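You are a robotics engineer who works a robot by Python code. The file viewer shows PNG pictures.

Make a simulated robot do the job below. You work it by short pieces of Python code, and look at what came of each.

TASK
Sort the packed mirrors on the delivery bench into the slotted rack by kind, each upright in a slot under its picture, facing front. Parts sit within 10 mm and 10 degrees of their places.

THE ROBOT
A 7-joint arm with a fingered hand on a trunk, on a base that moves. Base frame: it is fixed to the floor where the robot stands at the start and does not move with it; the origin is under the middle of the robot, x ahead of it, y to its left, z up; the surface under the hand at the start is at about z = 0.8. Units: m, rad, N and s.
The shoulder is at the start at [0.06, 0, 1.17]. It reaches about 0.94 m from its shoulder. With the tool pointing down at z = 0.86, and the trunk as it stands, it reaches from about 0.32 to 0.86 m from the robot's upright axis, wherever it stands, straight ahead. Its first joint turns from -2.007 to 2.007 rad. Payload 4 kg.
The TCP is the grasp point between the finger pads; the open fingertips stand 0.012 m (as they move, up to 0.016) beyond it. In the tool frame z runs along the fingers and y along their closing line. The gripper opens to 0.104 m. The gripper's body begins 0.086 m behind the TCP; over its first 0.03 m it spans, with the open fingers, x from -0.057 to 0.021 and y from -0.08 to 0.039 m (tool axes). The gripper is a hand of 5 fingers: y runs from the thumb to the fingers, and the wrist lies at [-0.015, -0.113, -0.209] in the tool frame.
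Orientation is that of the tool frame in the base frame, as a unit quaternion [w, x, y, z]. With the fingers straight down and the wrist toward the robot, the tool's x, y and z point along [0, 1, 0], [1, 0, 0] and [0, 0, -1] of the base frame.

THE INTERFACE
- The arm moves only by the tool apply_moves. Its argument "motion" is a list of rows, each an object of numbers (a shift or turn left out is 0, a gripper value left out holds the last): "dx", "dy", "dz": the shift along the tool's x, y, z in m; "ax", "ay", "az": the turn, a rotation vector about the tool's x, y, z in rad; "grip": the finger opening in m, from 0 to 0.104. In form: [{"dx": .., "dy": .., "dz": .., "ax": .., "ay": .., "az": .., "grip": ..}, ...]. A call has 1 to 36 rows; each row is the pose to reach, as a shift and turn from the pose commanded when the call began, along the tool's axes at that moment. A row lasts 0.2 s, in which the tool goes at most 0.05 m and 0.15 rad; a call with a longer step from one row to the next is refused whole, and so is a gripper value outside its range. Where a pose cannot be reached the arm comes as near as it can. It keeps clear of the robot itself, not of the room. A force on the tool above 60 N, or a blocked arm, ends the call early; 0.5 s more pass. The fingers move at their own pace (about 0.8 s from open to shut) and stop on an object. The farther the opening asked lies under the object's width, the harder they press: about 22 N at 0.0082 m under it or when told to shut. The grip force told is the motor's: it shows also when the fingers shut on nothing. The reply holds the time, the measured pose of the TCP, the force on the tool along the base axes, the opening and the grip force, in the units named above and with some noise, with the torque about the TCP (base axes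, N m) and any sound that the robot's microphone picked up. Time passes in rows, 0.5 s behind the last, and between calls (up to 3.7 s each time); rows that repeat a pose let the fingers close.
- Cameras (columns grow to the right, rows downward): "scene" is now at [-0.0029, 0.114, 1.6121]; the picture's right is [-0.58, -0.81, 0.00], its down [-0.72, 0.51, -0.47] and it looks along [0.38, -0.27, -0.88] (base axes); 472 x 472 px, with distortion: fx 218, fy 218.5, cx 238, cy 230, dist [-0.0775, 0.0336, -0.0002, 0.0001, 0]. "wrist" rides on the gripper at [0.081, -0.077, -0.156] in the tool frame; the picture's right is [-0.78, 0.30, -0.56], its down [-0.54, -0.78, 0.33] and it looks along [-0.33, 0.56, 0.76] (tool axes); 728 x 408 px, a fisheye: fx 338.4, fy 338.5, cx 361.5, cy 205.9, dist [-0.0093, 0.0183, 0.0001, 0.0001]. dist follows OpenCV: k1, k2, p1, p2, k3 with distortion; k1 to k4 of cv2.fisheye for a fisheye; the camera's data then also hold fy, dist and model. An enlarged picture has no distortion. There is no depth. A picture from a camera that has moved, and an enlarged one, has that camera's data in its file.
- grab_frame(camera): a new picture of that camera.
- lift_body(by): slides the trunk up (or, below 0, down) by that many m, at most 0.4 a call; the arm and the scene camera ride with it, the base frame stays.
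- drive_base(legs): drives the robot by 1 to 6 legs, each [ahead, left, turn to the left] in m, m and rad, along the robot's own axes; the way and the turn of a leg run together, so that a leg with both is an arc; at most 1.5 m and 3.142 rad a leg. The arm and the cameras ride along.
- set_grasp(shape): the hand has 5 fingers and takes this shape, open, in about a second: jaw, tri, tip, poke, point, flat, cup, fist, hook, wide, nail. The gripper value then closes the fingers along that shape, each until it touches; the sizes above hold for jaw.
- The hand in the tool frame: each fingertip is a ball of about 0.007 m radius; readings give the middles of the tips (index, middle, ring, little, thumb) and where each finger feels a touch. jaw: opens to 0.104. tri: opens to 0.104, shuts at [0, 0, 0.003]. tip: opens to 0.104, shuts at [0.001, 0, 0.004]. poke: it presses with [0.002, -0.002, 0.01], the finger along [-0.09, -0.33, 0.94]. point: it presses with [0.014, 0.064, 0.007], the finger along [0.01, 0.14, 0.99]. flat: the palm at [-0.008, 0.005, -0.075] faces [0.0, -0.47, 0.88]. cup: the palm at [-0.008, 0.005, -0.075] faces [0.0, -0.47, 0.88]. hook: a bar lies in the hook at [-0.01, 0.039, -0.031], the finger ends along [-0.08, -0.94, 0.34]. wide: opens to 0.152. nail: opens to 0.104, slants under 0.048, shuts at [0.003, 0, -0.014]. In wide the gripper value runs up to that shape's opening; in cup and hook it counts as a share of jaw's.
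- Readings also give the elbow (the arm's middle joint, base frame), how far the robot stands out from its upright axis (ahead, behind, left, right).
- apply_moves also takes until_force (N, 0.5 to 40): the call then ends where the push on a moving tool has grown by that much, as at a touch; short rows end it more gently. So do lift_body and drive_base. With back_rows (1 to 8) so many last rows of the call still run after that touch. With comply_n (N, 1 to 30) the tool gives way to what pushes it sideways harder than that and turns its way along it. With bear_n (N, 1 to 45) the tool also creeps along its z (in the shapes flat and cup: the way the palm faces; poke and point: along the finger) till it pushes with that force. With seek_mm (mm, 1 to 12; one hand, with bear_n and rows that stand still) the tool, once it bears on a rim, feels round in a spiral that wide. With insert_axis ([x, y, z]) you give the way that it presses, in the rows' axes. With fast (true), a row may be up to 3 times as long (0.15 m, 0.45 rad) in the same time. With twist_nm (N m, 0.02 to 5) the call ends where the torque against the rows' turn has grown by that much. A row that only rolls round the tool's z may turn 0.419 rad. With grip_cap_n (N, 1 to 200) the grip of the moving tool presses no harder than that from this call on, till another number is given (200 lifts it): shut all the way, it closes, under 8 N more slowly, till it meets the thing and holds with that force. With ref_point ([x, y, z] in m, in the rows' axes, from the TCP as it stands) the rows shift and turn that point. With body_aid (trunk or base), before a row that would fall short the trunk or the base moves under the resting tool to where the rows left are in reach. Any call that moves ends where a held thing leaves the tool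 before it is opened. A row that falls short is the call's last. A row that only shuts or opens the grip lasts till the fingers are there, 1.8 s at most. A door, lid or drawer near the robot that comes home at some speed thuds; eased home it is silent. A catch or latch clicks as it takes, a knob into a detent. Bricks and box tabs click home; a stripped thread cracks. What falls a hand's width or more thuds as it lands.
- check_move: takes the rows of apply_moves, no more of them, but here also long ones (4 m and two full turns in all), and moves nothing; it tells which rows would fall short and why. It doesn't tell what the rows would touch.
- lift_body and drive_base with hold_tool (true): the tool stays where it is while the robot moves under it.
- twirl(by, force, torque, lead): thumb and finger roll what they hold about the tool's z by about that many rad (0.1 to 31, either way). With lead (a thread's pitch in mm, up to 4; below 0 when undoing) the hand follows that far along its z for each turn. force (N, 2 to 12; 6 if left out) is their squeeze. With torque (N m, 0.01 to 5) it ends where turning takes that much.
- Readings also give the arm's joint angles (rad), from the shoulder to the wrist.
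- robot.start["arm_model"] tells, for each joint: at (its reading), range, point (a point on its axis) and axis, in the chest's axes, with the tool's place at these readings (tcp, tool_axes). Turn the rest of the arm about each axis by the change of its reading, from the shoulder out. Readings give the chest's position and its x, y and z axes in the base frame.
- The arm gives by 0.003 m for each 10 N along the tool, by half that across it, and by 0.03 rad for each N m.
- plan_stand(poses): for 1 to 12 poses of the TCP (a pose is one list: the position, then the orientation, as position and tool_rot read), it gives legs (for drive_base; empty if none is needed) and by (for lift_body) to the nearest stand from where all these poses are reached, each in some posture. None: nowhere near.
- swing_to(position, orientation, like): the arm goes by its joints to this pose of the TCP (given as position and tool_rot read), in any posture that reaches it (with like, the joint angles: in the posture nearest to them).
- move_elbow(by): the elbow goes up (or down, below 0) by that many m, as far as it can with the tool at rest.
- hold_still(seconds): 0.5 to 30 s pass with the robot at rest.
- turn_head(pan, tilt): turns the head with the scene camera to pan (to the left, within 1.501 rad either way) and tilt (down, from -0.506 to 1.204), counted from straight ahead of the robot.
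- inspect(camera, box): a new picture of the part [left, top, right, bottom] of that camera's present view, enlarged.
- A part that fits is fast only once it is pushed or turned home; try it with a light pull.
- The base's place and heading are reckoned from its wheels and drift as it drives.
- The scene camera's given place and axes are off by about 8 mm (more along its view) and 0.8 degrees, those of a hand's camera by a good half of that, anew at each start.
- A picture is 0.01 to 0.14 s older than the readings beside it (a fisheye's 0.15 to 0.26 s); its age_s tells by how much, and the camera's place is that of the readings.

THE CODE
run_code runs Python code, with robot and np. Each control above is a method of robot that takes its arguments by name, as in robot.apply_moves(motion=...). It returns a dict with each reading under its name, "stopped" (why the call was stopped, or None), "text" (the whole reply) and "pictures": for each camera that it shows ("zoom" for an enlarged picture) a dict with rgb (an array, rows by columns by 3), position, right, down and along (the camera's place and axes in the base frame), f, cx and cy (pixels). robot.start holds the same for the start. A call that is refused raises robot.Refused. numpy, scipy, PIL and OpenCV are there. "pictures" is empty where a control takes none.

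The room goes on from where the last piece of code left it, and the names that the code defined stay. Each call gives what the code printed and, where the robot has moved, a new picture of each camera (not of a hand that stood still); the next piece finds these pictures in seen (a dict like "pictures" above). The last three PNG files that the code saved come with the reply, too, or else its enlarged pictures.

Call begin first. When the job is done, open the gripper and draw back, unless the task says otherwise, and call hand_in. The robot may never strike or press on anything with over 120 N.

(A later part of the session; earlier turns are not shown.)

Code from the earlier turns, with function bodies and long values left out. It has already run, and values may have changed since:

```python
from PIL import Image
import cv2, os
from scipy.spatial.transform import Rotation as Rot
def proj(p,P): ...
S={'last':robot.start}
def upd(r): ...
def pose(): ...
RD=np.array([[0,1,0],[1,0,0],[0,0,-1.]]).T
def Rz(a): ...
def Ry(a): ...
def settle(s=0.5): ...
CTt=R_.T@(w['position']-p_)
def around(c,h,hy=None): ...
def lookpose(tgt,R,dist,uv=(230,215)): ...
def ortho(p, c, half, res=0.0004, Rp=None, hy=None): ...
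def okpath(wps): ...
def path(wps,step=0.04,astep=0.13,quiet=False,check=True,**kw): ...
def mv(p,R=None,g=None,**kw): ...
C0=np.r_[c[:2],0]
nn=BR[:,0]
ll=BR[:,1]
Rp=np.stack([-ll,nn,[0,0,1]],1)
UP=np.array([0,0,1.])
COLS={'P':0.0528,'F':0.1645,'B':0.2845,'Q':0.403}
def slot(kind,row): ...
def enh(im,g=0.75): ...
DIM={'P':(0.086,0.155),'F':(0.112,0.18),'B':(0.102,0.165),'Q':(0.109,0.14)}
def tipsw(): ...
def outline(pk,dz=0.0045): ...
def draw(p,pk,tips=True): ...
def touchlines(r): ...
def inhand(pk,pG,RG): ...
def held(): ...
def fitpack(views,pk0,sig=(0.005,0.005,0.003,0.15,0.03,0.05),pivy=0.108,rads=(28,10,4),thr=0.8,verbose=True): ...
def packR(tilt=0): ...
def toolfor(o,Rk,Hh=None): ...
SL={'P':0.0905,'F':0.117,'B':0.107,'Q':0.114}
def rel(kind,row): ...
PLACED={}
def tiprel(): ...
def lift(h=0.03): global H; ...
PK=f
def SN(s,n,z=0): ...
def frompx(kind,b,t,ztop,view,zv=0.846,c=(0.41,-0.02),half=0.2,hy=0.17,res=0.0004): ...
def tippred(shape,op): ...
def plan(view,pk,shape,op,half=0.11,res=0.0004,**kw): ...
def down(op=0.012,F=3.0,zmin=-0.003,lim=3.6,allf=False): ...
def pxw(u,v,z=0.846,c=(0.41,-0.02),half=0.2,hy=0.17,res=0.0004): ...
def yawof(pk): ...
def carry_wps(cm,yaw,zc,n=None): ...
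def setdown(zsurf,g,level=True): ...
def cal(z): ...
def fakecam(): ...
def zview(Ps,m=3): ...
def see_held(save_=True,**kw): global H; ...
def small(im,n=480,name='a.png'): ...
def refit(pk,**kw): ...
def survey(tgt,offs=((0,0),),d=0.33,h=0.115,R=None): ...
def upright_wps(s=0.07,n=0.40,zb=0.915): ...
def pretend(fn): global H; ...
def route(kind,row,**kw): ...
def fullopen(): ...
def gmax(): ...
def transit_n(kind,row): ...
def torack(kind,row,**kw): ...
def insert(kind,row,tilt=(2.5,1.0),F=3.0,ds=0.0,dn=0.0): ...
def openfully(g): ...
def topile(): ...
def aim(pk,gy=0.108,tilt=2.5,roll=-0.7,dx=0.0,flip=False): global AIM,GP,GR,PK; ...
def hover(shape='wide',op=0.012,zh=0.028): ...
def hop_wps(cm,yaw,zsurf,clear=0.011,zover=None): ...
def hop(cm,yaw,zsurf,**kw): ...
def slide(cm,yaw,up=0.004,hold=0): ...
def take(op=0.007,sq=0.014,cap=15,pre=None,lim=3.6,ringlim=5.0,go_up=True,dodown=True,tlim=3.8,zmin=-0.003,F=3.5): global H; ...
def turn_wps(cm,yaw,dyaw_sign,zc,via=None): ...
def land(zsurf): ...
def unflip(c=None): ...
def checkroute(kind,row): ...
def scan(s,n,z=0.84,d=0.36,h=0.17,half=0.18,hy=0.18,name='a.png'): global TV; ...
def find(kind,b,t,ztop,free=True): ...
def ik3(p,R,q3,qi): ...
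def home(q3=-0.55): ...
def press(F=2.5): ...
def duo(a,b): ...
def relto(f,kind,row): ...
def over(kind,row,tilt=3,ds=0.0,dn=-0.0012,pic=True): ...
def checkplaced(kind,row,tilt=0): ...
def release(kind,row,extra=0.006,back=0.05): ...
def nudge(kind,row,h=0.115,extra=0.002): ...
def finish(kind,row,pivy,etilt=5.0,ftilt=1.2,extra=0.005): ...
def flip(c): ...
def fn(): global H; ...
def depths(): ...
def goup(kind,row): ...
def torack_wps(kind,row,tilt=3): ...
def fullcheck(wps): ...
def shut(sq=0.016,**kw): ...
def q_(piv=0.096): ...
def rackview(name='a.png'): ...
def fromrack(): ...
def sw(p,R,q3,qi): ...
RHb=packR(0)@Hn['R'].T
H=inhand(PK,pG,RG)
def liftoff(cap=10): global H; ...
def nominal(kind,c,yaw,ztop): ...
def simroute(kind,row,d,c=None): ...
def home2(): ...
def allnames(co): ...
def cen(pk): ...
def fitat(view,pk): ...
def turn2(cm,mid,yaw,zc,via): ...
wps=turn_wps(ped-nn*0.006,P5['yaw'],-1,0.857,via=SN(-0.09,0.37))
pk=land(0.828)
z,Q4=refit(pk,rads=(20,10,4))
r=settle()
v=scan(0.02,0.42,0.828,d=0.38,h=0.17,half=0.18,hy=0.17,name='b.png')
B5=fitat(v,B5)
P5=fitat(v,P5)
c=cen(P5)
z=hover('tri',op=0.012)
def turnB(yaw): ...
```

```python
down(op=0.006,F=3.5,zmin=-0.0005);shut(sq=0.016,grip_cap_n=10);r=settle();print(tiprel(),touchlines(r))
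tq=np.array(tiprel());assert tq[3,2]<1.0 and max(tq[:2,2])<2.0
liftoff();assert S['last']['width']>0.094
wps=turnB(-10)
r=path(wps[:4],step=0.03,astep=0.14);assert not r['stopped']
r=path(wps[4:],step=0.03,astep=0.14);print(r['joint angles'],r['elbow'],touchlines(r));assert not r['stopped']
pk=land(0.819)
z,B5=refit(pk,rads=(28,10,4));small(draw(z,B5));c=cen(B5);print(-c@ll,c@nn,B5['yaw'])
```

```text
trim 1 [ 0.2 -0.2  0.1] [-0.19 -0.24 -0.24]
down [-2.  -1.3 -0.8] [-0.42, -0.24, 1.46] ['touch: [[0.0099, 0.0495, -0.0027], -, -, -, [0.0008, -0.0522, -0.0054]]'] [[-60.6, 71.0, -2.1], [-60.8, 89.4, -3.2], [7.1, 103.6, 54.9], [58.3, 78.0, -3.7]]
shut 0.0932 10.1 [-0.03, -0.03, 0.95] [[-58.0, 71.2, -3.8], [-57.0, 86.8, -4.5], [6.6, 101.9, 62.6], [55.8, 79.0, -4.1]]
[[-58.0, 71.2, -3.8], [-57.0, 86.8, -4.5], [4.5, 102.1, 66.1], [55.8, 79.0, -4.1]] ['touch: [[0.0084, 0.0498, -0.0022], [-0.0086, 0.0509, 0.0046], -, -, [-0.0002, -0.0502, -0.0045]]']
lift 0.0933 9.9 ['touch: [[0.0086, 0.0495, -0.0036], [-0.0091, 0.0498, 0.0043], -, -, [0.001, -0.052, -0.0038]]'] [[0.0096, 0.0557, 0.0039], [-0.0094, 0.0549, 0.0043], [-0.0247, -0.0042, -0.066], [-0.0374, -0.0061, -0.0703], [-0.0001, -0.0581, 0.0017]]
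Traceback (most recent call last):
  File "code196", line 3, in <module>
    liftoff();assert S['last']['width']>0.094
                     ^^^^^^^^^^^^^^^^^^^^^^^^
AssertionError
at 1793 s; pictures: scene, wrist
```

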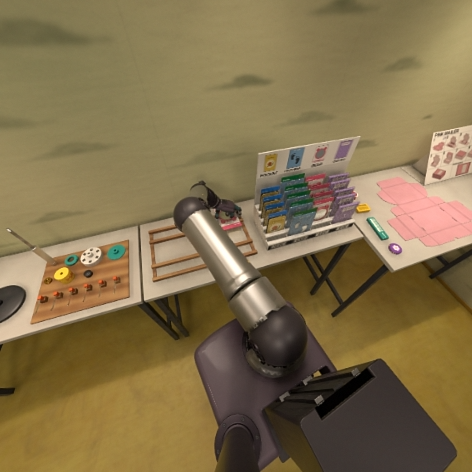

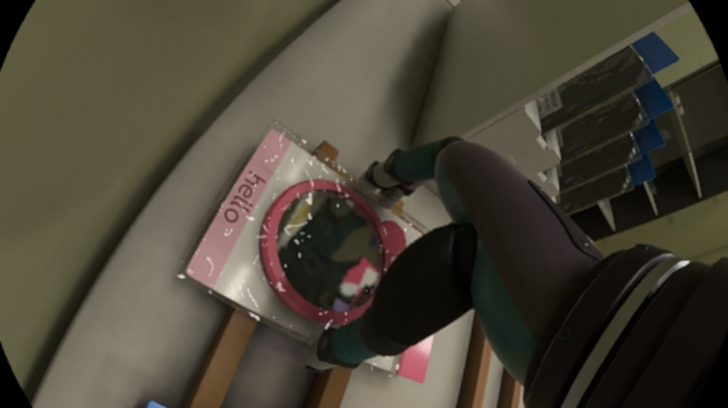

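```python
wps=turnB(-10)
r=path(wps[:4],step=0.03,astep=0.14);assert not r['stopped']
r=path(wps[4:],step=0.03,astep=0.14);print(r['joint angles'],r['elbow'],touchlines(r));assert not r['stopped']
pk=land(0.819)
z,B5=refit(pk,rads=(28,10,4));small(draw(z,B5));c=cen(B5);print(-c@ll,c@nn,B5['yaw'])
```

```text
t 1796.9 pos [0.3257 0.0027 0.8509] q [ 0.017  0.853  0.522 -0.003] F [-0.3, 0.2, -0.5] w 0.0932 gf 9.7 stop None
t 1800.4 pos [0.3014 0.0511 0.8486] q [0.015 0.091 0.996 0.011] F [0.2, 0.4, -0.8] w 0.0934 gf 10.3 stop None
[-0.543, 1.407, -1.002, 1.646, -1.264, -1.517, 0.588] [0.1299, 0.1797, 1.2465] ['touch: [[0.009, 0.0505, -0.0015], [-0.0085, 0.0497, 0.0042], -, -, [0.0002, -0.052, -0.0038]]']
set [0.7 0.4 1.3] [-0.5, 0.1, 1.6]
open 3 0.0956 0.1 []
fit inl 80/113 yrange 4.0 117.0 d mm [-1.4 -1.1  0.1] deg [0.  0.  0.7] sd [0.04 0.04 0.08]
-0.10094074385569612 0.2861775338978538 -9.663630319783401
at 1810 s; pictures: scene, wrist, a.png
```

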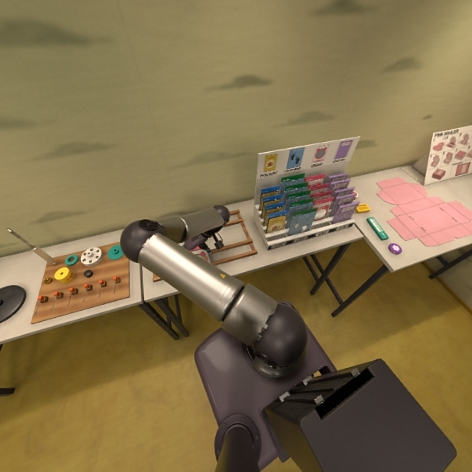

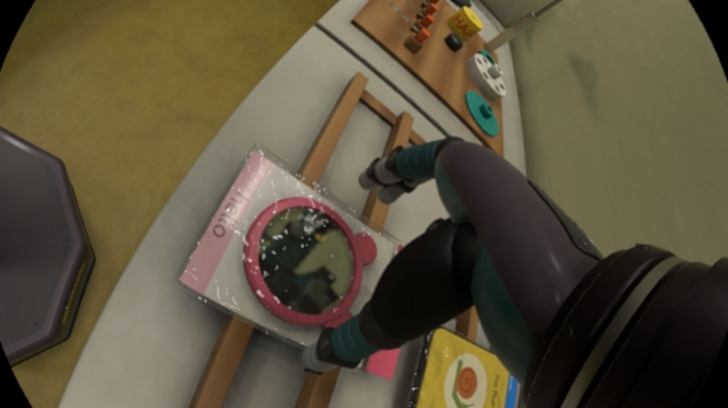

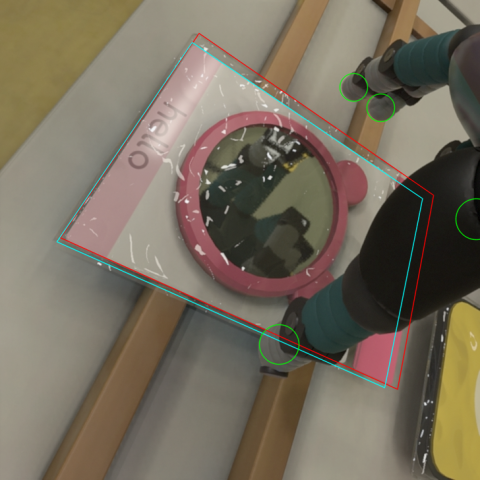

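```python
unflip(SN(-0.06,0.35,1.0));print(S['last']['joint angles'],S['last']['elbow'])
```

```text
[-0.403, 0.853, -0.302, 1.405, -0.408, 1.173, 2.129] [0.0801, 0.1036, 1.4224]
[-0.403, 0.853, -0.302, 1.405, -0.408, 1.173, 2.129] [0.0801, 0.1036, 1.4224]
at 1819 s; pictures: scene, wrist
```

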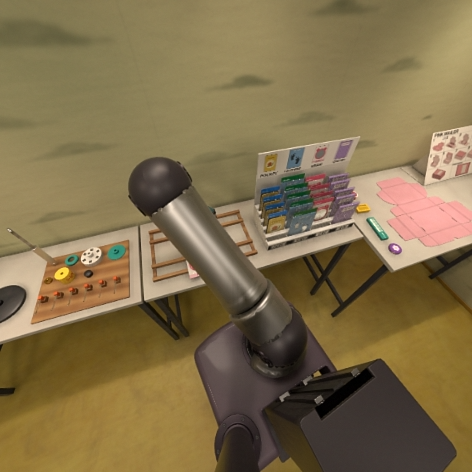

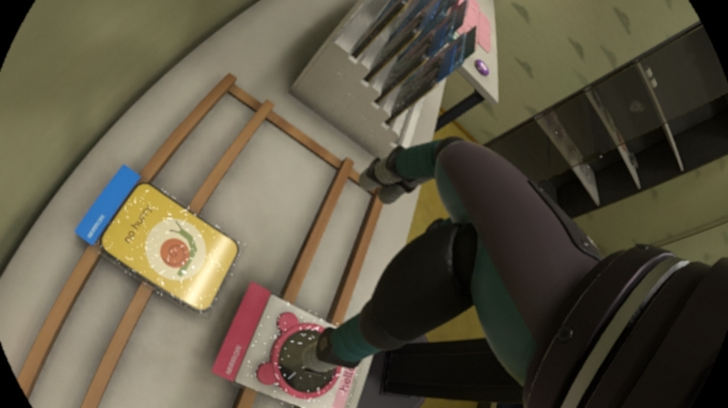

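```python
home2()
aim(B5,gy=0.083,tilt=-1.5,roll=-1.2,dx=0.0005);z=hover('tri',op=0.012);small(draw(z,PK))
assert checkroute('B',4)
down(op=0.006,F=3.5,zmin=0.0015);shut(sq=0.016,grip_cap_n=10);r=settle();print(tiprel(),touchlines(r))
```

```text
t 1823.4 pos [ 0.3785 -0.0455  1.05  ] q [-0.104  0.991 -0.087  0.008] F [0.5, 0.0, 0.0] w 0.0964 gf 0.1 stop None
[-0.375, 0.792, -0.543, 1.358, -0.059, 1.131, 1.735]
[-0.375, 0.792, -0.543, 1.358, -0.059, 1.131, 1.735] [0.0657, 0.0921, 1.4345] [-0.222, 0.0012, 1.1905]
open [ 0.0582  0.0591 -0.0597]
[-0.688, 1.18, -0.531, 1.461, -0.07, 0.949, 2.155]
fit inl 74/121 yrange 43.0 145.0 d mm [-0.1  0.3  0. ] deg [-0.  -0.   0.7] sd [0.04 0.04 0.07]
every row is in reach
trim 1 [-0.5 -0.2  0. ] [ 0.07 -0.02  0.09]
down [ 2.  -1.5  0.8] [-0.35, 0.25, 0.34] ['touch: [[0.009, 0.0507, -0.0014], -, -, -, [0.0013, -0.0505, -0.0025]]'] [[61.1, 94.3, -1.0], [60.8, 76.3, -1.1], [-6.9, 61.7, 57.0], [-58.3, 85.1, -1.5]]
shut 0.0952 10.1 [-0.07, -0.08, 1.33] [[61.5, 93.2, 0.9], [59.5, 74.4, -0.2], [-5.9, 60.4, 66.8], [-53.2, 84.2, -0.8]]
[[60.9, 91.4, 1.4], [59.6, 74.3, 0.0], [-5.3, 60.8, 68.2], [-53.1, 84.3, -0.9]] ['touch: [[0.0089, 0.0528, -0.0004], [-0.0092, 0.0527, 0.0046], -, -, [0.0003, -0.0495, -0.0031]]']
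at 1844 s; pictures: scene, wrist, a.png
```

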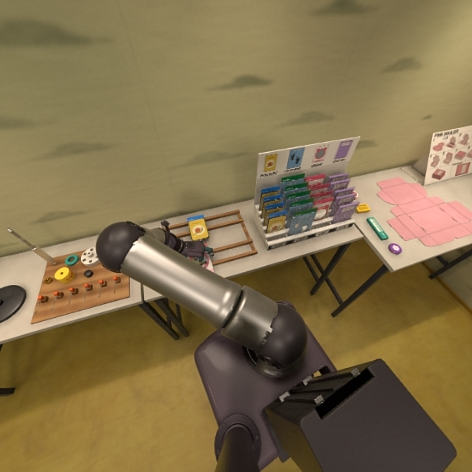

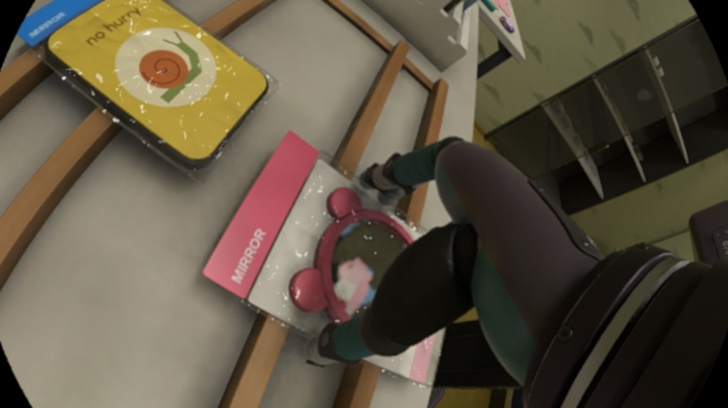

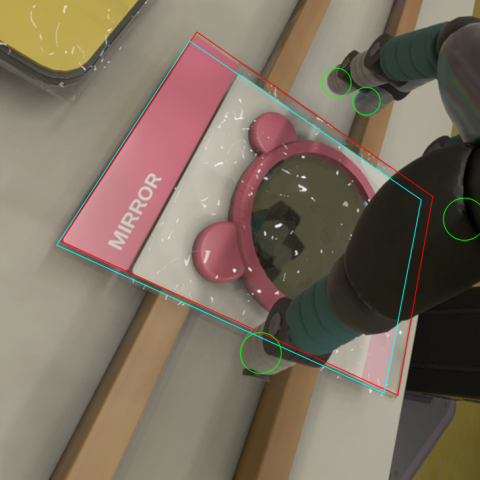

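```python
liftoff();z,f=see_held(pivy=0.083,rads=(28,10,4),save_=False)
goup('B',4);print(touchlines(S['last']))
z,f=torack('B',4,pivy=0.083)
z,f=see_held(save_=False,pivy=0.083,rads=(14,4));a=draw(z,f);assert f['inl']>40
im=over('B',4,tilt=5);duo(a,im)
```

```text
lift 0.0952 9.4 ['touch: [[0.0078, 0.0532, 0.0014], [-0.0089, 0.0528, 0.0034], -, -, [0.0006, -0.0491, -0.0031]]'] [[0.0073, 0.0583, 0.0026], [-0.0094, 0.0573, 0.0042], [-0.0249, -0.0058, -0.0652], [-0.0372, -0.0059, -0.0697], [0.0003, -0.0554, 0.0019]]
fit inl 57/89 yrange 16.0 141.0 d mm [ 4.7 -1.4 -1.2] deg [-4.3 -0.6 -0.8] sd [0.25 0.18 0.11]
H [-85.1   1.5  -0.3] sag -2.9 tips over mid [ 2.6  0.2 67.8  1.2]
t 1850.2 pos [ 0.3896 -0.1753  1.0467] q [ 0.071  0.666 -0.057  0.74 ] F [-0.6, 0.0, 0.1] w 0.0952 gf 10.0 stop None
[-0.883, 1.785, -1.147, 1.871, 1.346, -0.489, 2.169] 10.0
['touch: [[0.0087, 0.0515, 0.0014], [-0.0094, 0.052, 0.0039], -, -, [0.0002, -0.0495, -0.0022]]']
t 1855.7 pos [ 0.1451 -0.5339  0.9531] q [ 0.075  0.668 -0.062  0.738] F [-0.2, -0.4, -0.8] w 0.0955 gf 10.6 stop None
[0.464, 1.817, -0.96, 1.587, 0.487, -1.461, 2.592] [0.1396, -0.1499, 1.1094] ['touch: [[0.0085, 0.0522, 0.004], [-0.0091, 0.052, 0.0037], -, -, [0.0, -0.0498, -0.0017]]']
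fit inl 62/84 yrange 20.0 145.0 d mm [-0.7 -1.3 -1.9] deg [-4.5 -1.4  0.4] sd [0.3 0.4 0.1]
H [-85.9   1.3  -4.9] sag -7.3 tips over mid [ 3.8  0.3 67.4  4.7]
fit inl 74/94 yrange 16.0 145.0 d mm [-0.9  0.4  2. ] deg [-1.2  1.5 -1.1] sd [0.22 0.16 0.09]
H [-85.   -1.2  -8.6] sag -8.5 tips over mid [ 3.3 -0.6 64.8  1.4]
trim 0 [-0.9 -1.2  0.5] [ 0.16 -0.31 -0.35]
bottom s,n,z mm [-1.1 -0.9 41.4]  tilt,yaw,roll [4.7 0.4 0.2]
at 1859 s; pictures: scene, wrist, a.png
```

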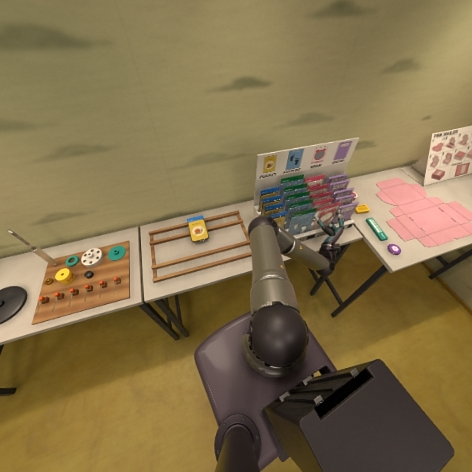

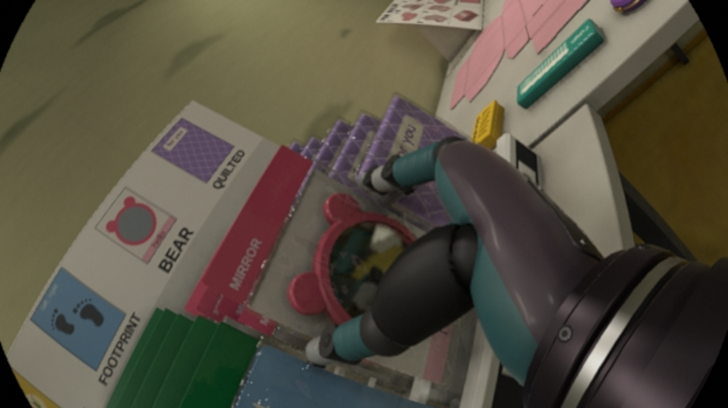

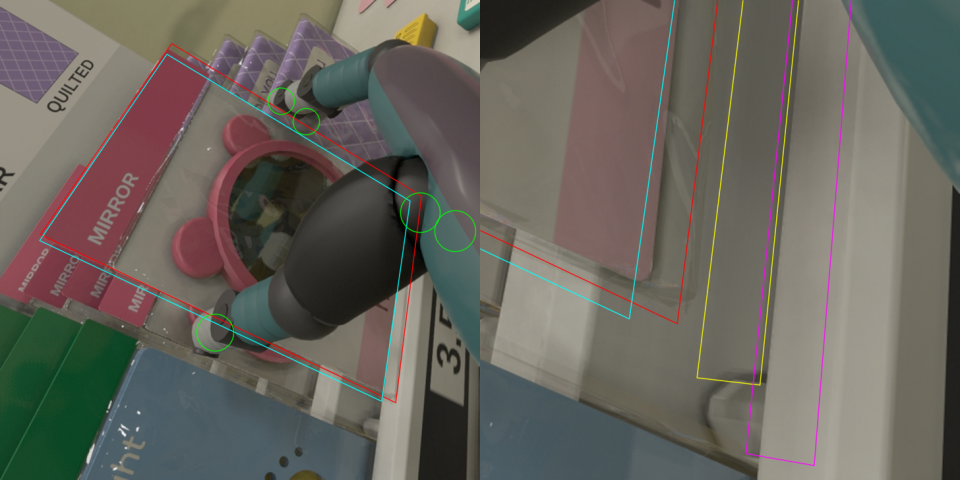

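```python
z=zview(np.vstack([outline(held()),tipsw()[[0,4]]]),m=15)
hp=dict(kind='B',o=z['tp']+z['tR']@H['o'],R=z['tR']@H['R'])
f=fitpack([z],hp,pivy=0.083,rads=(18,6,4));H=inhand(f,z['tp'],z['tR']);print(rel('B',4),depths().round(1));small(draw(z,f))
assert f['inl']>40
p,R=toolfor(slot('B',4)+UP*0.039-nn*0.0003,packR(4))
r=path([(p,R),(p,R)],step=0.004,check=False,quiet=True,until_force=2.5);print(rel('B',4))
dz=insert('B',4,tilt=(3.6,3.0),dn=-0.0002)
```

```text
fit inl 70/85 yrange 16.0 145.0 d mm [-0.3 -0.7  0.5] deg [-0.5 -0.2  0.5] sd [0.24 0.2  0.12]
bottom s,n,z mm [-0.7 -2.1 40.6]  tilt,yaw,roll [4.2 0.1 0.7] [ 2.7 -1.3 64.1 67.4  0.7]
bottom s,n,z mm [ 0.6  0.6 40.2]  tilt,yaw,roll [4.4 0.2 0.2]
insert True bottom s,n,z mm [-0.4  0.1 -1.9]  tilt,yaw,roll [ 3.1 -0.4 -0.3] [-0.09, 0.64, 1.2] 10.4 ['touch: [[0.0076, 0.0522, 0.0041], [-0.0091, 0.0527, 0.0045], -, -, [0.0015, -0.0501, -0.002]]']
at 1865 s; pictures: scene, wrist, a.png
```

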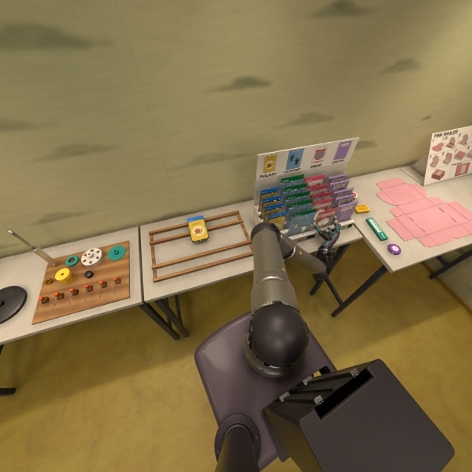

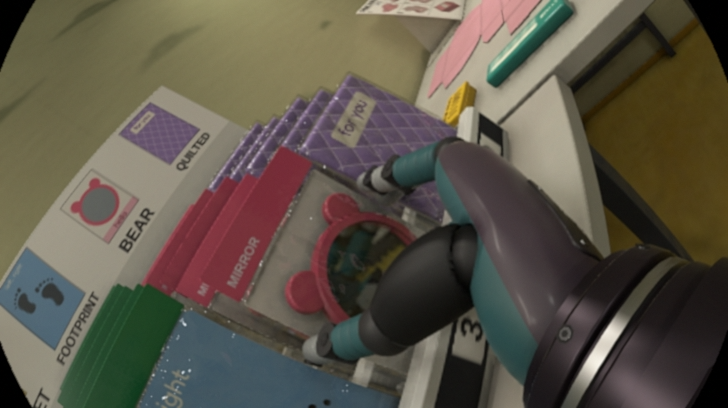

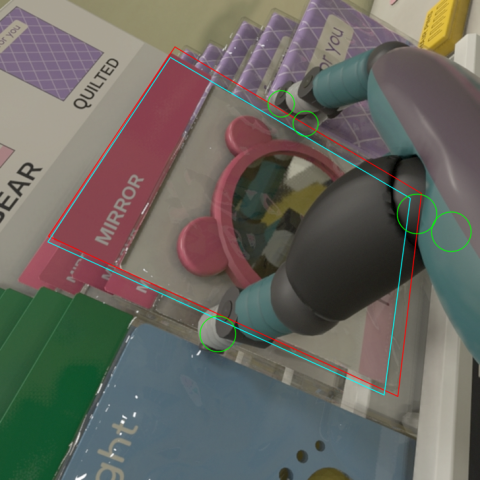

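```python
z,f=release('B',4,extra=0.004)
tl=np.degrees(Rot.from_matrix(packR(0).T@f['R']).as_rotvec())[0]
if tl>2.5: z,f=nudge('B',4)
a=draw(z,f,False)
for k in 'QF':
    try: z2,f2=checkplaced(k,4)
    except Exception as e: print(k,e)
small(a)
```

```text
open 3 0.0924 0.0 ['touch: [-, [-0.0097, 0.0519, 0.0038], -, -, [0.0037, -0.0498, 0.0015]]']
fit inl 70/93 yrange 35.0 145.0 d mm [ 1.7 -0.1  0.9] deg [ 1.4 -1.8 -0.5] sd [0.41 0.28 0.09]
placed B 4 bottom s,n,z [ 0.8  1.7 -0.1] [ 1.4 -1.8 -0.5]
fit inl 149/157 yrange 39.0 133.0 d mm [ 4.   1.  -4.8] deg [-3.6 -0.2 -0.1] sd [0.1  0.09 0.07]
placed Q 4 bottom s,n,z [ 3.8 -1.9  1.2] [-3.6 -0.2 -0.1]
fit inl 222/225 yrange 30.0 171.0 d mm [-2.5 -0.6  1.2] deg [ 0.6 -0.9 -0.2] sd [0.21 0.27 0.05]
placed F 4 bottom s,n,z [-2.8 -0.  -0.6] [ 0.6 -0.9 -0.2]
at 1878 s; pictures: scene, wrist, a.png
```

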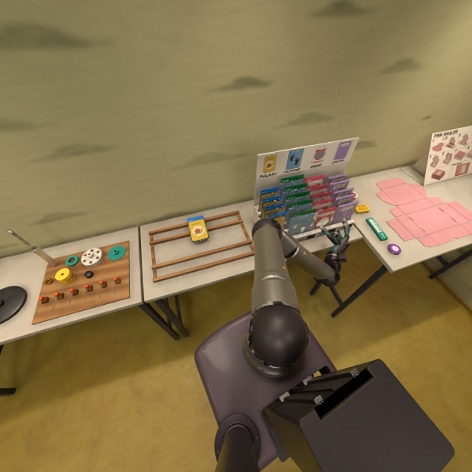

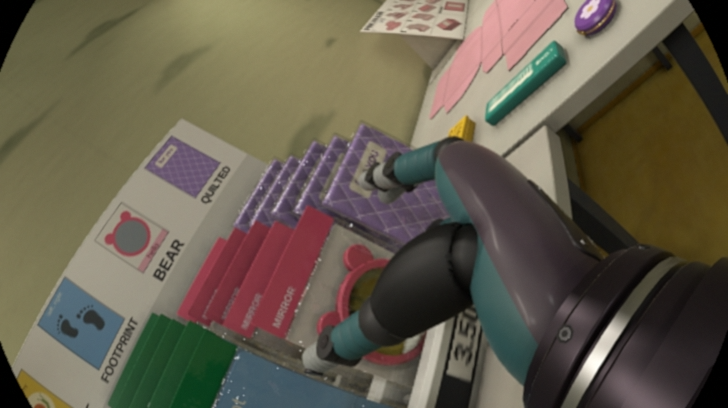

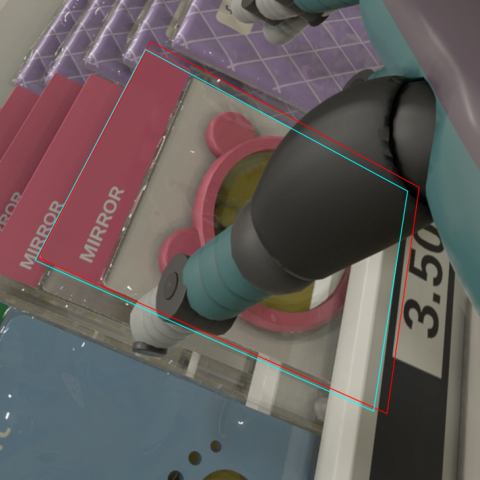

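```python
topile();home2()
aim(P5,gy=0.086,tilt=-1,roll=-0.7);print((GP+GR@CTt)@nn)
z=hover('tri',op=0.012);small(draw(z,PK))
assert checkroute('P',4)
down(op=0.010,F=3.5,zmin=0.0025);shut(sq=0.014,grip_cap_n=10);r=settle();print(tiprel(),touchlines(r))
```

```text
[-0.646, 0.935, -0.99, 1.401, 0.33, 1.161, 1.501]
t 1886.2 pos [ 0.3785 -0.0443  1.0493] q [-0.103  0.991 -0.084  0.008] F [0.1, -0.5, -0.3] w 0.1033 gf 0.1 stop None
[-0.387, 0.808, -0.564, 1.36, -0.042, 1.119, 1.726]
[-0.387, 0.808, -0.564, 1.36, -0.042, 1.119, 1.726] [0.0684, 0.096, 1.4386] [-0.2221, 0.0025, 1.1947]
0.5570958494535257
[-0.305, 1.508, -0.555, 0.618, -0.049, 1.3, 1.946]
fit inl 213/216 yrange 4.0 145.0 d mm [-0.6 -0.3 -0. ] deg [ 0.  0. -0.] sd [0.04 0.04 0.05]
every row is in reach
trim 1 [-1.6 -0.7  0.4] [ 0.07  0.02 -0.45]
down [-0.5 -0.6  2.6] [-0.22, -0.18, 0.02] [] [[55.4, 92.9, -1.1], [55.2, 76.5, -0.3], [-7.4, 62.2, 58.4], [-54.8, 85.7, 0.5]]
shut 0.0848 10.2 [0.17, -0.13, 0.07] [[49.6, 92.9, -1.2], [49.9, 75.5, -1.4], [-6.3, 62.4, 66.6], [-46.0, 85.8, -1.6]]
[[49.6, 92.9, -1.2], [49.9, 75.5, -1.4], [-5.2, 61.0, 67.9], [-46.0, 85.8, -1.6]] ['touch: [[0.0087, 0.0443, 0.002], [-0.0094, 0.0443, 0.0043], -, -, [-0.0001, -0.0412, 0.0021]]']
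at 1898 s; pictures: scene, wrist, a.png
```

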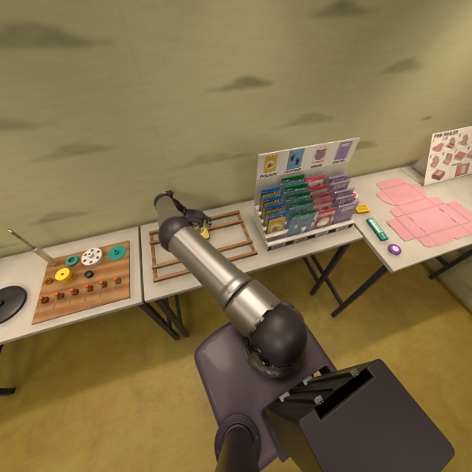

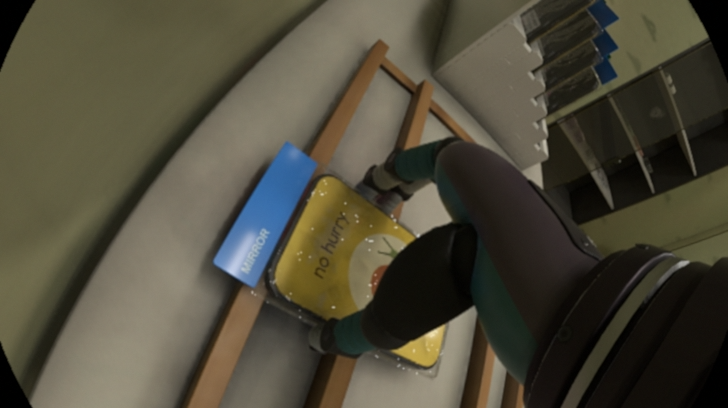

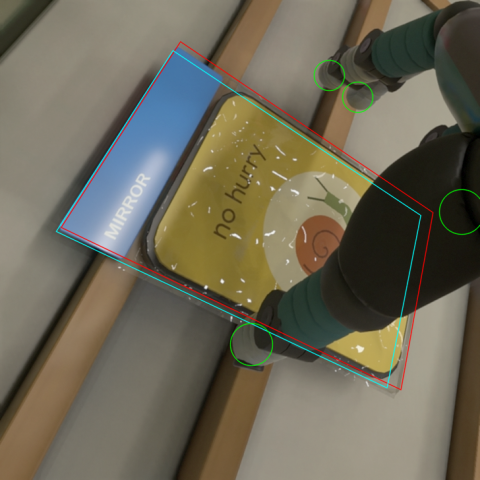

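```python
liftoff()
z,f=see_held(pivy=0.086,rads=(20,8,4),save_=False)
dd=depths();assert max(dd[[0,1,4]])<3.6 and f['inl']>80
goup('P',4);print(touchlines(S['last']))
finish('P',4,0.086,etilt=4.5,ftilt=3.0,extra=0.006)
z2,f2=checkplaced('F',4)
```

```text
lift 0.0847 9.6 ['touch: [[0.0091, 0.0444, 0.002], [-0.0093, 0.0439, 0.004], -, -, [0.0004, -0.0418, 0.002]]'] [[0.0074, 0.0489, 0.0042], [-0.01, 0.0492, 0.0047], [-0.0257, -0.0049, -0.065], [-0.0369, -0.0061, -0.0697], [0.0001, -0.0467, 0.0035]]
fit inl 182/190 yrange 4.0 145.0 d mm [ 2.5 -1.5 -0. ] deg [ 2.1  0.4 -0.4] sd [0.14 0.14 0.07]
H [-86.9   1.4   7.2] sag 3.1 tips over mid [-1.1 -0.7 68.8 -2. ]
t 1903.3 pos [ 0.388  -0.1762  1.0452] q [ 0.069  0.705 -0.067  0.703] F [-0.5, -0.2, -0.8] w 0.0847 gf 10.5 stop None
[-0.93, 1.827, -1.239, 1.915, 1.107, -0.309, 2.37] 10.5
['touch: [[0.0088, 0.0441, 0.0028], [-0.0095, 0.0441, 0.0037], -, -, [0.0008, -0.0421, 0.0013]]']
t 1906.9 pos [ 0.189  -0.3065  0.9592] q [ 0.07   0.704 -0.068  0.703] F [-0.4, -0.4, -0.5] w 0.0854 gf 9.4 stop None
[-0.356, 1.836, -0.763, 2.129, 0.888, -1.265, 2.644] [0.1512, 0.1201, 1.1027] ['touch: [[0.0091, 0.0441, 0.0015], [-0.0083, 0.0447, 0.0043], -, -, [-0.0003, -0.0422, 0.0028]]']
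fit inl 210/226 yrange 16.0 145.0 d mm [-0.5 -0.4 -0.1] deg [-0.1  0.3 -0.1] sd [0.19 0.18 0.07]
H [-87.3   0.8   7.1] sag 3.0 tips over mid [-0.4 -0.4 69.2 -3. ]
trim 0 [ 0.1 -1.  -0.5] [-0.15  0.48 -0.28]
bottom s,n,z mm [-1.4 -0.8 42.6]  tilt,yaw,roll [ 4.9  0.3 -0.2]
insert True bottom s,n,z mm [ 0.9  0.1 -1. ]  tilt,yaw,roll [ 3.2 -0.5 -0. ] [0.28, 0.28, -0.67] 9.3 ['touch: [[0.0084, 0.0441, 0.0031], [-0.0095, 0.0435, 0.003], -, -, [0.0007, -0.0412, 0.0028]]']
open 0 0.09 0.1 []
fit inl 163/193 yrange 4.0 145.0 d mm [1.3 0.4 1.6] deg [-0.5  0.5  0.2] sd [0.14 0.24 0.06]
placed P 4 bottom s,n,z [ 1.7 -2.4  0.4] [-0.5  0.5  0.2]
fit inl 121/127 yrange 77.0 171.0 d mm [ 3.3 -0.6  3. ] deg [-0.5 -0.2 -0.2] sd [0.16 0.13 0.09]
placed F 4 bottom s,n,z [ 2.9 -4.  -0.6] [-0.5 -0.2 -0.2]
at 1920 s; pictures: scene, wrist, a.png
```

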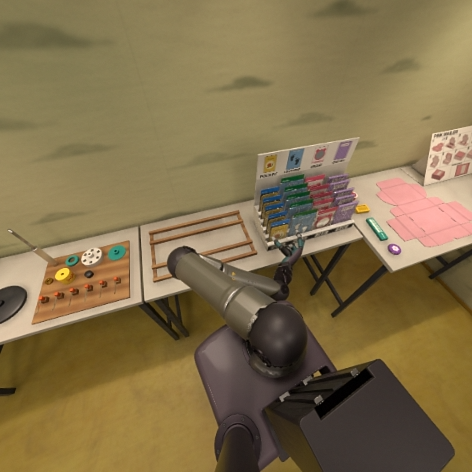

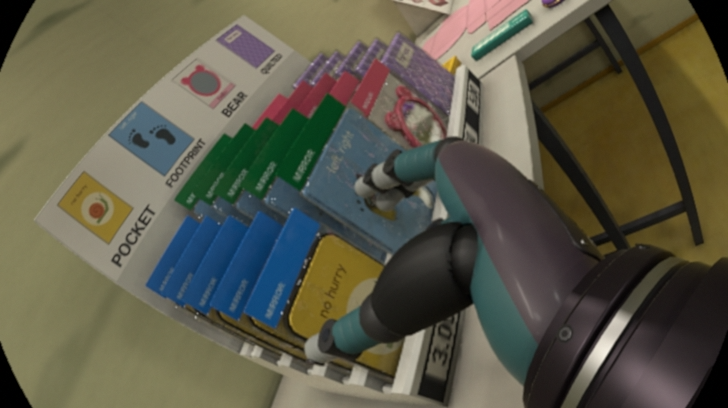

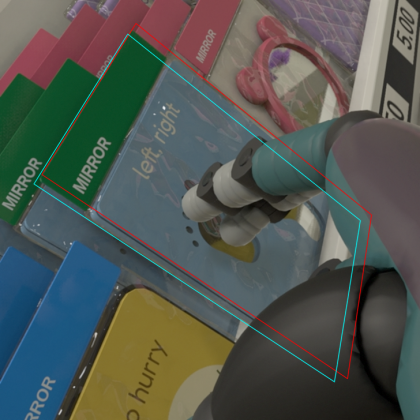

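```python
p0,R0=pose();s_=-p0@ll;n_=p0@nn
r=path([(SN(s_,n_-0.005,1.05),R0),(SN(s_,0.28,1.15),R0)]);print(r['joint angles'])
for yaw_,til in [(-55,18),(-70,18),(-90,10),(-40,10)]:
    R=Rz(yaw_)@Ry(til)@RD;ps=[]
    for s_ in [0.11,0.345]:
        tg=C0+nn*0.012-ll*s_+UP*1.0;p,v_=lookpose(tg,R,0.36);ps.append((p,R))
    cam=ps[1][0]+R@CTt
    print(yaw_,til,ps[1][0].round(3),'cam s,n,z',round(-cam@ll,3),round(cam@nn,3),round(cam[2],3),okpath(ps[:1])[1][:60],'|',okpath(ps)[1][:220])
```

```text
t 1921.5 pos [ 0.2327 -0.3112  1.1496] q [ 0.073  0.704 -0.07   0.703] F [0.3, -0.3, 0.0] w 0.0937 gf 0.0 stop None
[-0.422, 1.311, -1.189, 2.34, 0.332, -1.094, 2.621]
-55 18 [ 0.175 -0.648  1.186] cam s,n,z 0.535 0.323 1.359 every row is in reach | would fall short: row 18 (row 18: the arm is stretched; short by 0.035 m and 0.0 rad; the last pose is in reach with the trunk moved by 0.15 m; with body_aid the robot looks for a place from which the rows are in reach)
-70 18 [ 0.168 -0.632  1.186] cam s,n,z 0.533 0.331 1.359 every row is in reach | every row is in reach
-90 10 [ 0.165 -0.582  1.184] cam s,n,z 0.484 0.333 1.351 every row is in reach | every row is in reach
-40 10 [ 0.167 -0.646  1.184] cam s,n,z 0.514 0.274 1.351 every row is in reach | every row is in reach
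at 1922 s; pictures: scene, wrist
```

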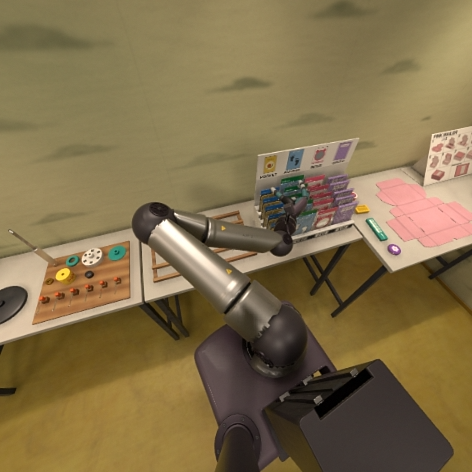

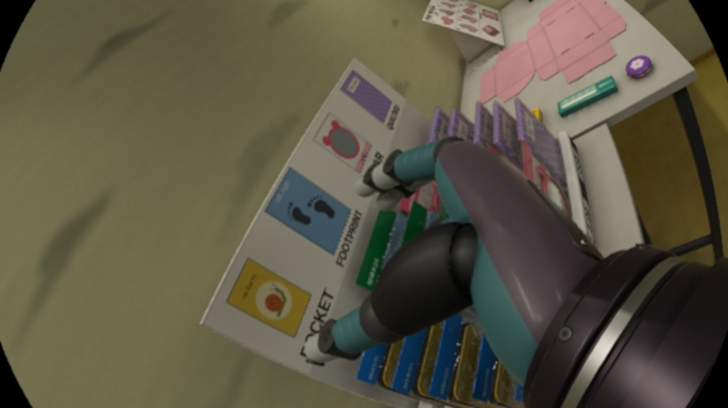

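```python
def rackview2(yaw_=-70,til=18,name='a.png',ss=(0.11,0.345)):
    R=Rz(yaw_)@Ry(til)@RD;out=[];vs=[]
    for s_ in ss:
        tg=C0+nn*0.012-ll*s_+UP*1.0
        p,v_=lookpose(tg,R,0.36);r=mv(p,R,quiet=True);settle();print(r['joint angles'],r['elbow'])
        z=zview(around(tg,0.13));vs.append(z)
        im,_,_=ortho(z,tg,0.14,0.0004,Rp,hy=0.135);im=enh(im).copy()
        for (k,row) in PLACED:
            if abs(COLS[k]-s_)>0.1: continue
            w_,L=DIM[k];o=slot(k,row)+UP*L
            for dn_,col in [(0,(0,255,0)),(-L*0.105,(255,0,0)),(L*0.105,(255,255,0))]:
                P=np.array([o+ll*w_/2+nn*dn_,o+ll*(w_/2-0.015)+nn*dn_]) if dn_ else np.array([o+ll*w_/2,o-ll*w_/2])
                Q=z['position']+(P-z['position'])*((1.0-z['position'][2])/(P[:,2:]-z['position'][2]))
                u=((Q-tg)@Rp)[:,:2]*[1,-1]/0.0004+[(im.shape[1]-1)/2,(im.shape[0]-1)/2]
                cv2.polylines(im,[np.round(u*8).astype(np.int32)],False,col,1,cv2.LINE_AA,3)
        out.append(im)
    Image.fromarray(np.hstack(out)).save(name);return vs
vs=rackview2()
```

```text
[0.08, 1.122, -1.702, 1.346, -1.897, -1.461, 2.868] [0.1498, -0.0231, 1.3489]
Traceback (most recent call last):
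  File "code206", line 18, in <module>
    vs=rackview2()
  File "code206", line 5, in rackview2
    p,v_=lookpose(tg,R,0.36);r=mv(p,R,quiet=True);settle();print(r['joint angles'],r['elbow'])
                               ~~^^^^^^^^^^^^^^^^
  File "code22", line 21, in mv
    def mv(p,R=None,g=None,**kw): return path([(p,R,g)],**kw)
                                         ~~~~^^^^^^^^^^^^^^^^
  File "code22", line 11, in path
    if not ok: raise RuntimeError(t)
               ^^^^^^^^^^^^^^^^^^^^^
RuntimeError: would fall short: row 5 (row 5: joint 7 at its end (1 is at the shoulder); short by 0.043 m and 0.0 rad; the last pose is in reach with the trunk moved by 0.05 m; with body_aid the robot looks for a place from which the rows are in reach)
at 1925 s; pictures: scene, wrist, 2340_zoom.png
```

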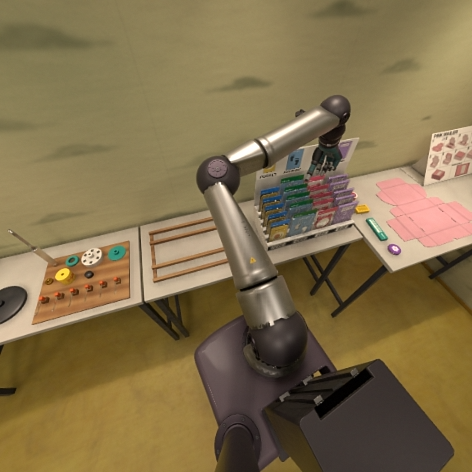

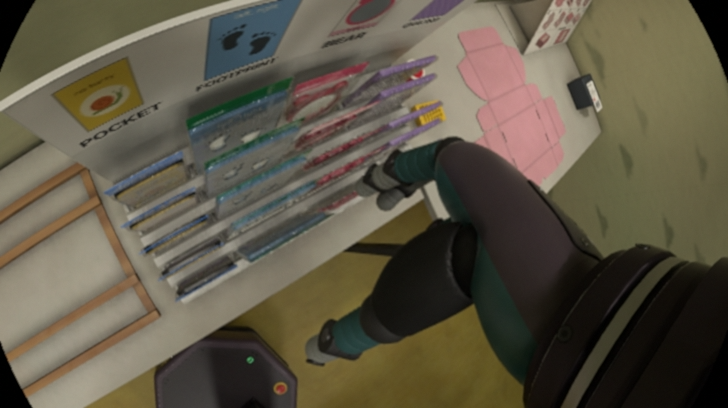

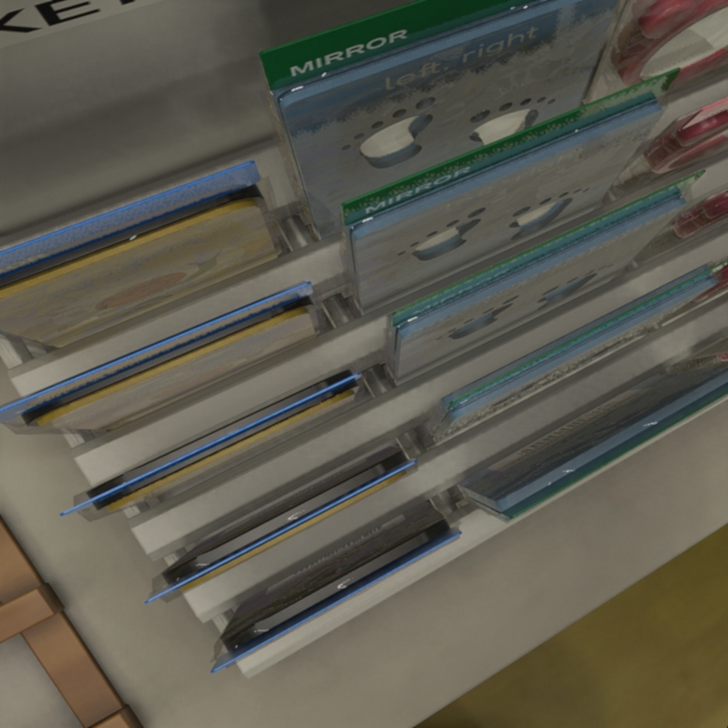

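```python
def leanpic(s_,half=0.14):
    tg=C0+nn*0.018-ll*s_+UP*1.0
    z=zview(around(tg,0.14))
    im,_,_=ortho(z,tg,half,0.0004,Rp,hy=0.135);im=enh(im).copy()
    for (k,row) in PLACED:
        if abs(COLS[k]-s_)>0.1: continue
        w_,L=DIM[k];o=slot(k,row)+UP*L
        for dn_,col in [(0,(0,255,0)),(-L*0.105,(255,0,0)),(L*0.105,(255,255,0))]:
            P=np.array([o+ll*w_/2+nn*dn_,o+ll*(w_/2-0.015)+nn*dn_]) if dn_ else np.array([o+ll*w_/2,o-ll*w_/2])
            Q=z['position']+(P-z['position'])*((1.0-z['position'][2])/(P[:,2:]-z['position'][2]))
            u=((Q-tg)@Rp)[:,:2]*[1,-1]/0.0004+[(im.shape[1]-1)/2,(im.shape[0]-1)/2]
            cv2.polylines(im,[np.round(u*8).astype(np.int32)],False,col,1,cv2.LINE_AA,3)
    return z,im
zL,imL=leanpic(0.11)
p0,R0=pose()
for dd_ in (0.22,0.19,0.16,0.12):
    if okpath([(p0-ll*dd_,R0)])[0]: break
print(dd_);r=mv(p0-ll*dd_,R0);settle();print(r['joint angles'])
zR,imR=leanpic(0.345)
Image.fromarray(np.hstack([imL,imR])).save('a.png')
```

```text
0.19
t 1926.9 pos [ 0.1725 -0.5878  1.1865] q [-0.153  0.973  0.173 -0.029] F [0.3, -0.1, -1.3] w 0.0933 gf 0.1 stop None
[0.745, 1.192, -1.511, 0.6, -1.791, -1.517, 2.997]
at 1927 s; pictures: scene, wrist, a.png
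```

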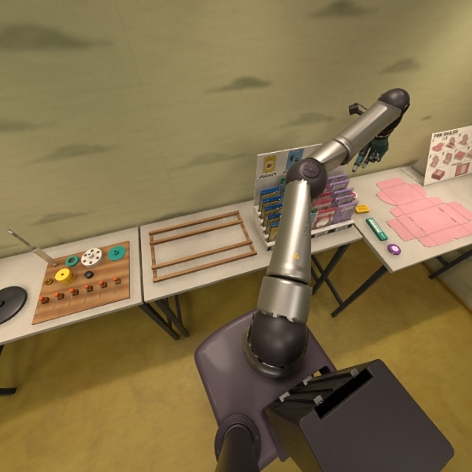

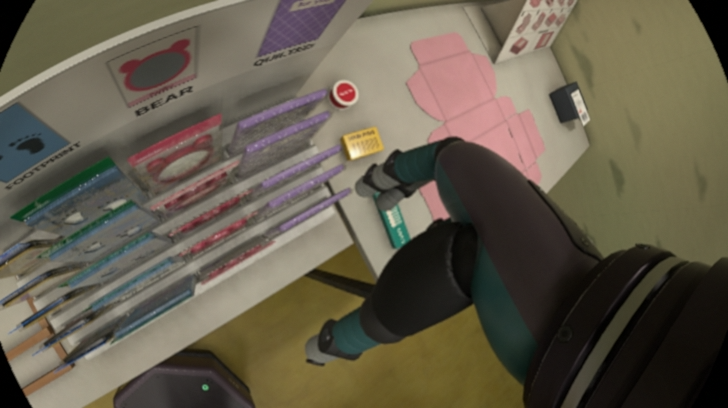

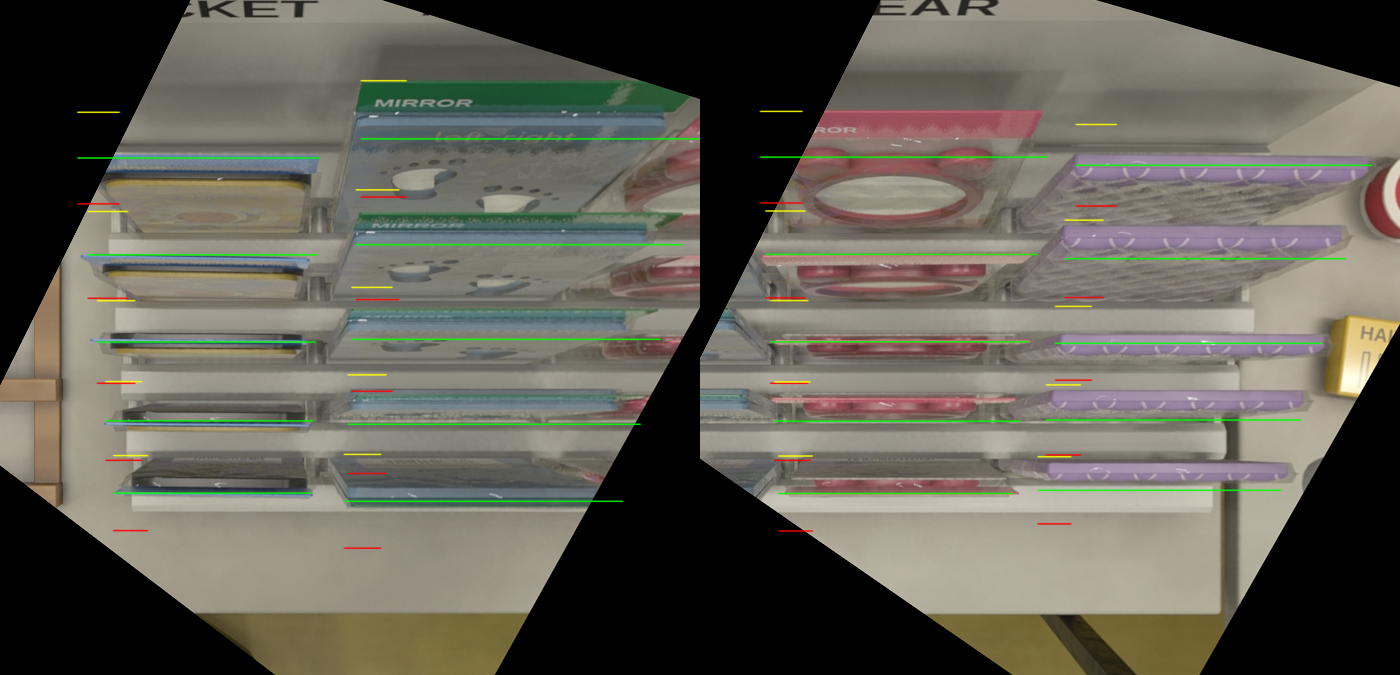

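```python
print(SL,C0@nn,-C0@ll)
# board plane from the two top views: search n that best aligns the label area
def boardimg(z,n_,s0,s1,z0,z1,res=0.0005):
    ss=np.arange(s0,s1,res);zz=np.arange(z1,z0,-res);P=(-ll)[None,None]*ss[None,:,None]+nn*n_+UP[None,None]*zz[:,None,None]
    u=proj(z,P.reshape(-1,3)).reshape(len(zz),len(ss),2).astype(np.float32)
    return cv2.remap(z['rgb'],u[...,0],u[...,1],cv2.INTER_LINEAR)
pA=robot.grab_frame(camera='wrist');upd(pA)
zb1=zview(np.array([SN(s,0.44,h) for s in (0.44,0.56) for h in (1.06,1.19)]))
print(okpath([(SN(0.45,0.31,1.18),RHb),(SN(0.40,0.29,1.17),RHb)]))
r=path([(SN(0.45,0.31,1.18),RHb),(SN(0.44,0.28,1.17),RHb)]);settle();print(r['joint angles'])
zb2=zview(np.array([SN(s,0.44,h) for s in (0.44,0.56) for h in (1.06,1.19)]))
res_=[]
for n_ in np.arange(0.425,0.46,0.001):
    a=boardimg(zb1,n_,0.46,0.54,1.075,1.165).astype(np.float32).mean(2);b=boardimg(zb2,n_,0.46,0.54,1.075,1.165).astype(np.float32).mean(2)
    res_.append((float(np.corrcoef(a.ravel(),b.ravel())[0,1]),n_))
print(sorted(res_)[-4:]);n_=max(res_)[1]
Image.fromarray(np.hstack([boardimg(zb1,n_,0.42,0.58,1.0,1.2),boardimg(zb2,n_,0.42,0.58,1.0,1.2)])).save('a.png')
```

```text
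{'P': 0.0905, 'F': 0.117, 'B': 0.107, 'Q': 0.114} 0.32324606788245486 0.21719180149269157
(True, 'every row is in reach')
t 1931.5 pos [ 0.2014 -0.4841  1.1688] q [ 0.061  0.705 -0.061  0.704] F [0.6, 1.0, 0.5] w 0.0933 gf 0.1 stop None
[0.304, 1.03, -0.991, 1.986, -0.11, -1.267, 2.409]
[(0.5598542689453376, np.float64(0.437)), (0.6113422867146441, np.float64(0.44)), (0.6349787090202572, np.float64(0.438)), (0.7920012313140046, np.float64(0.439))]
at 1932 s; pictures: scene, wrist, a.png
```

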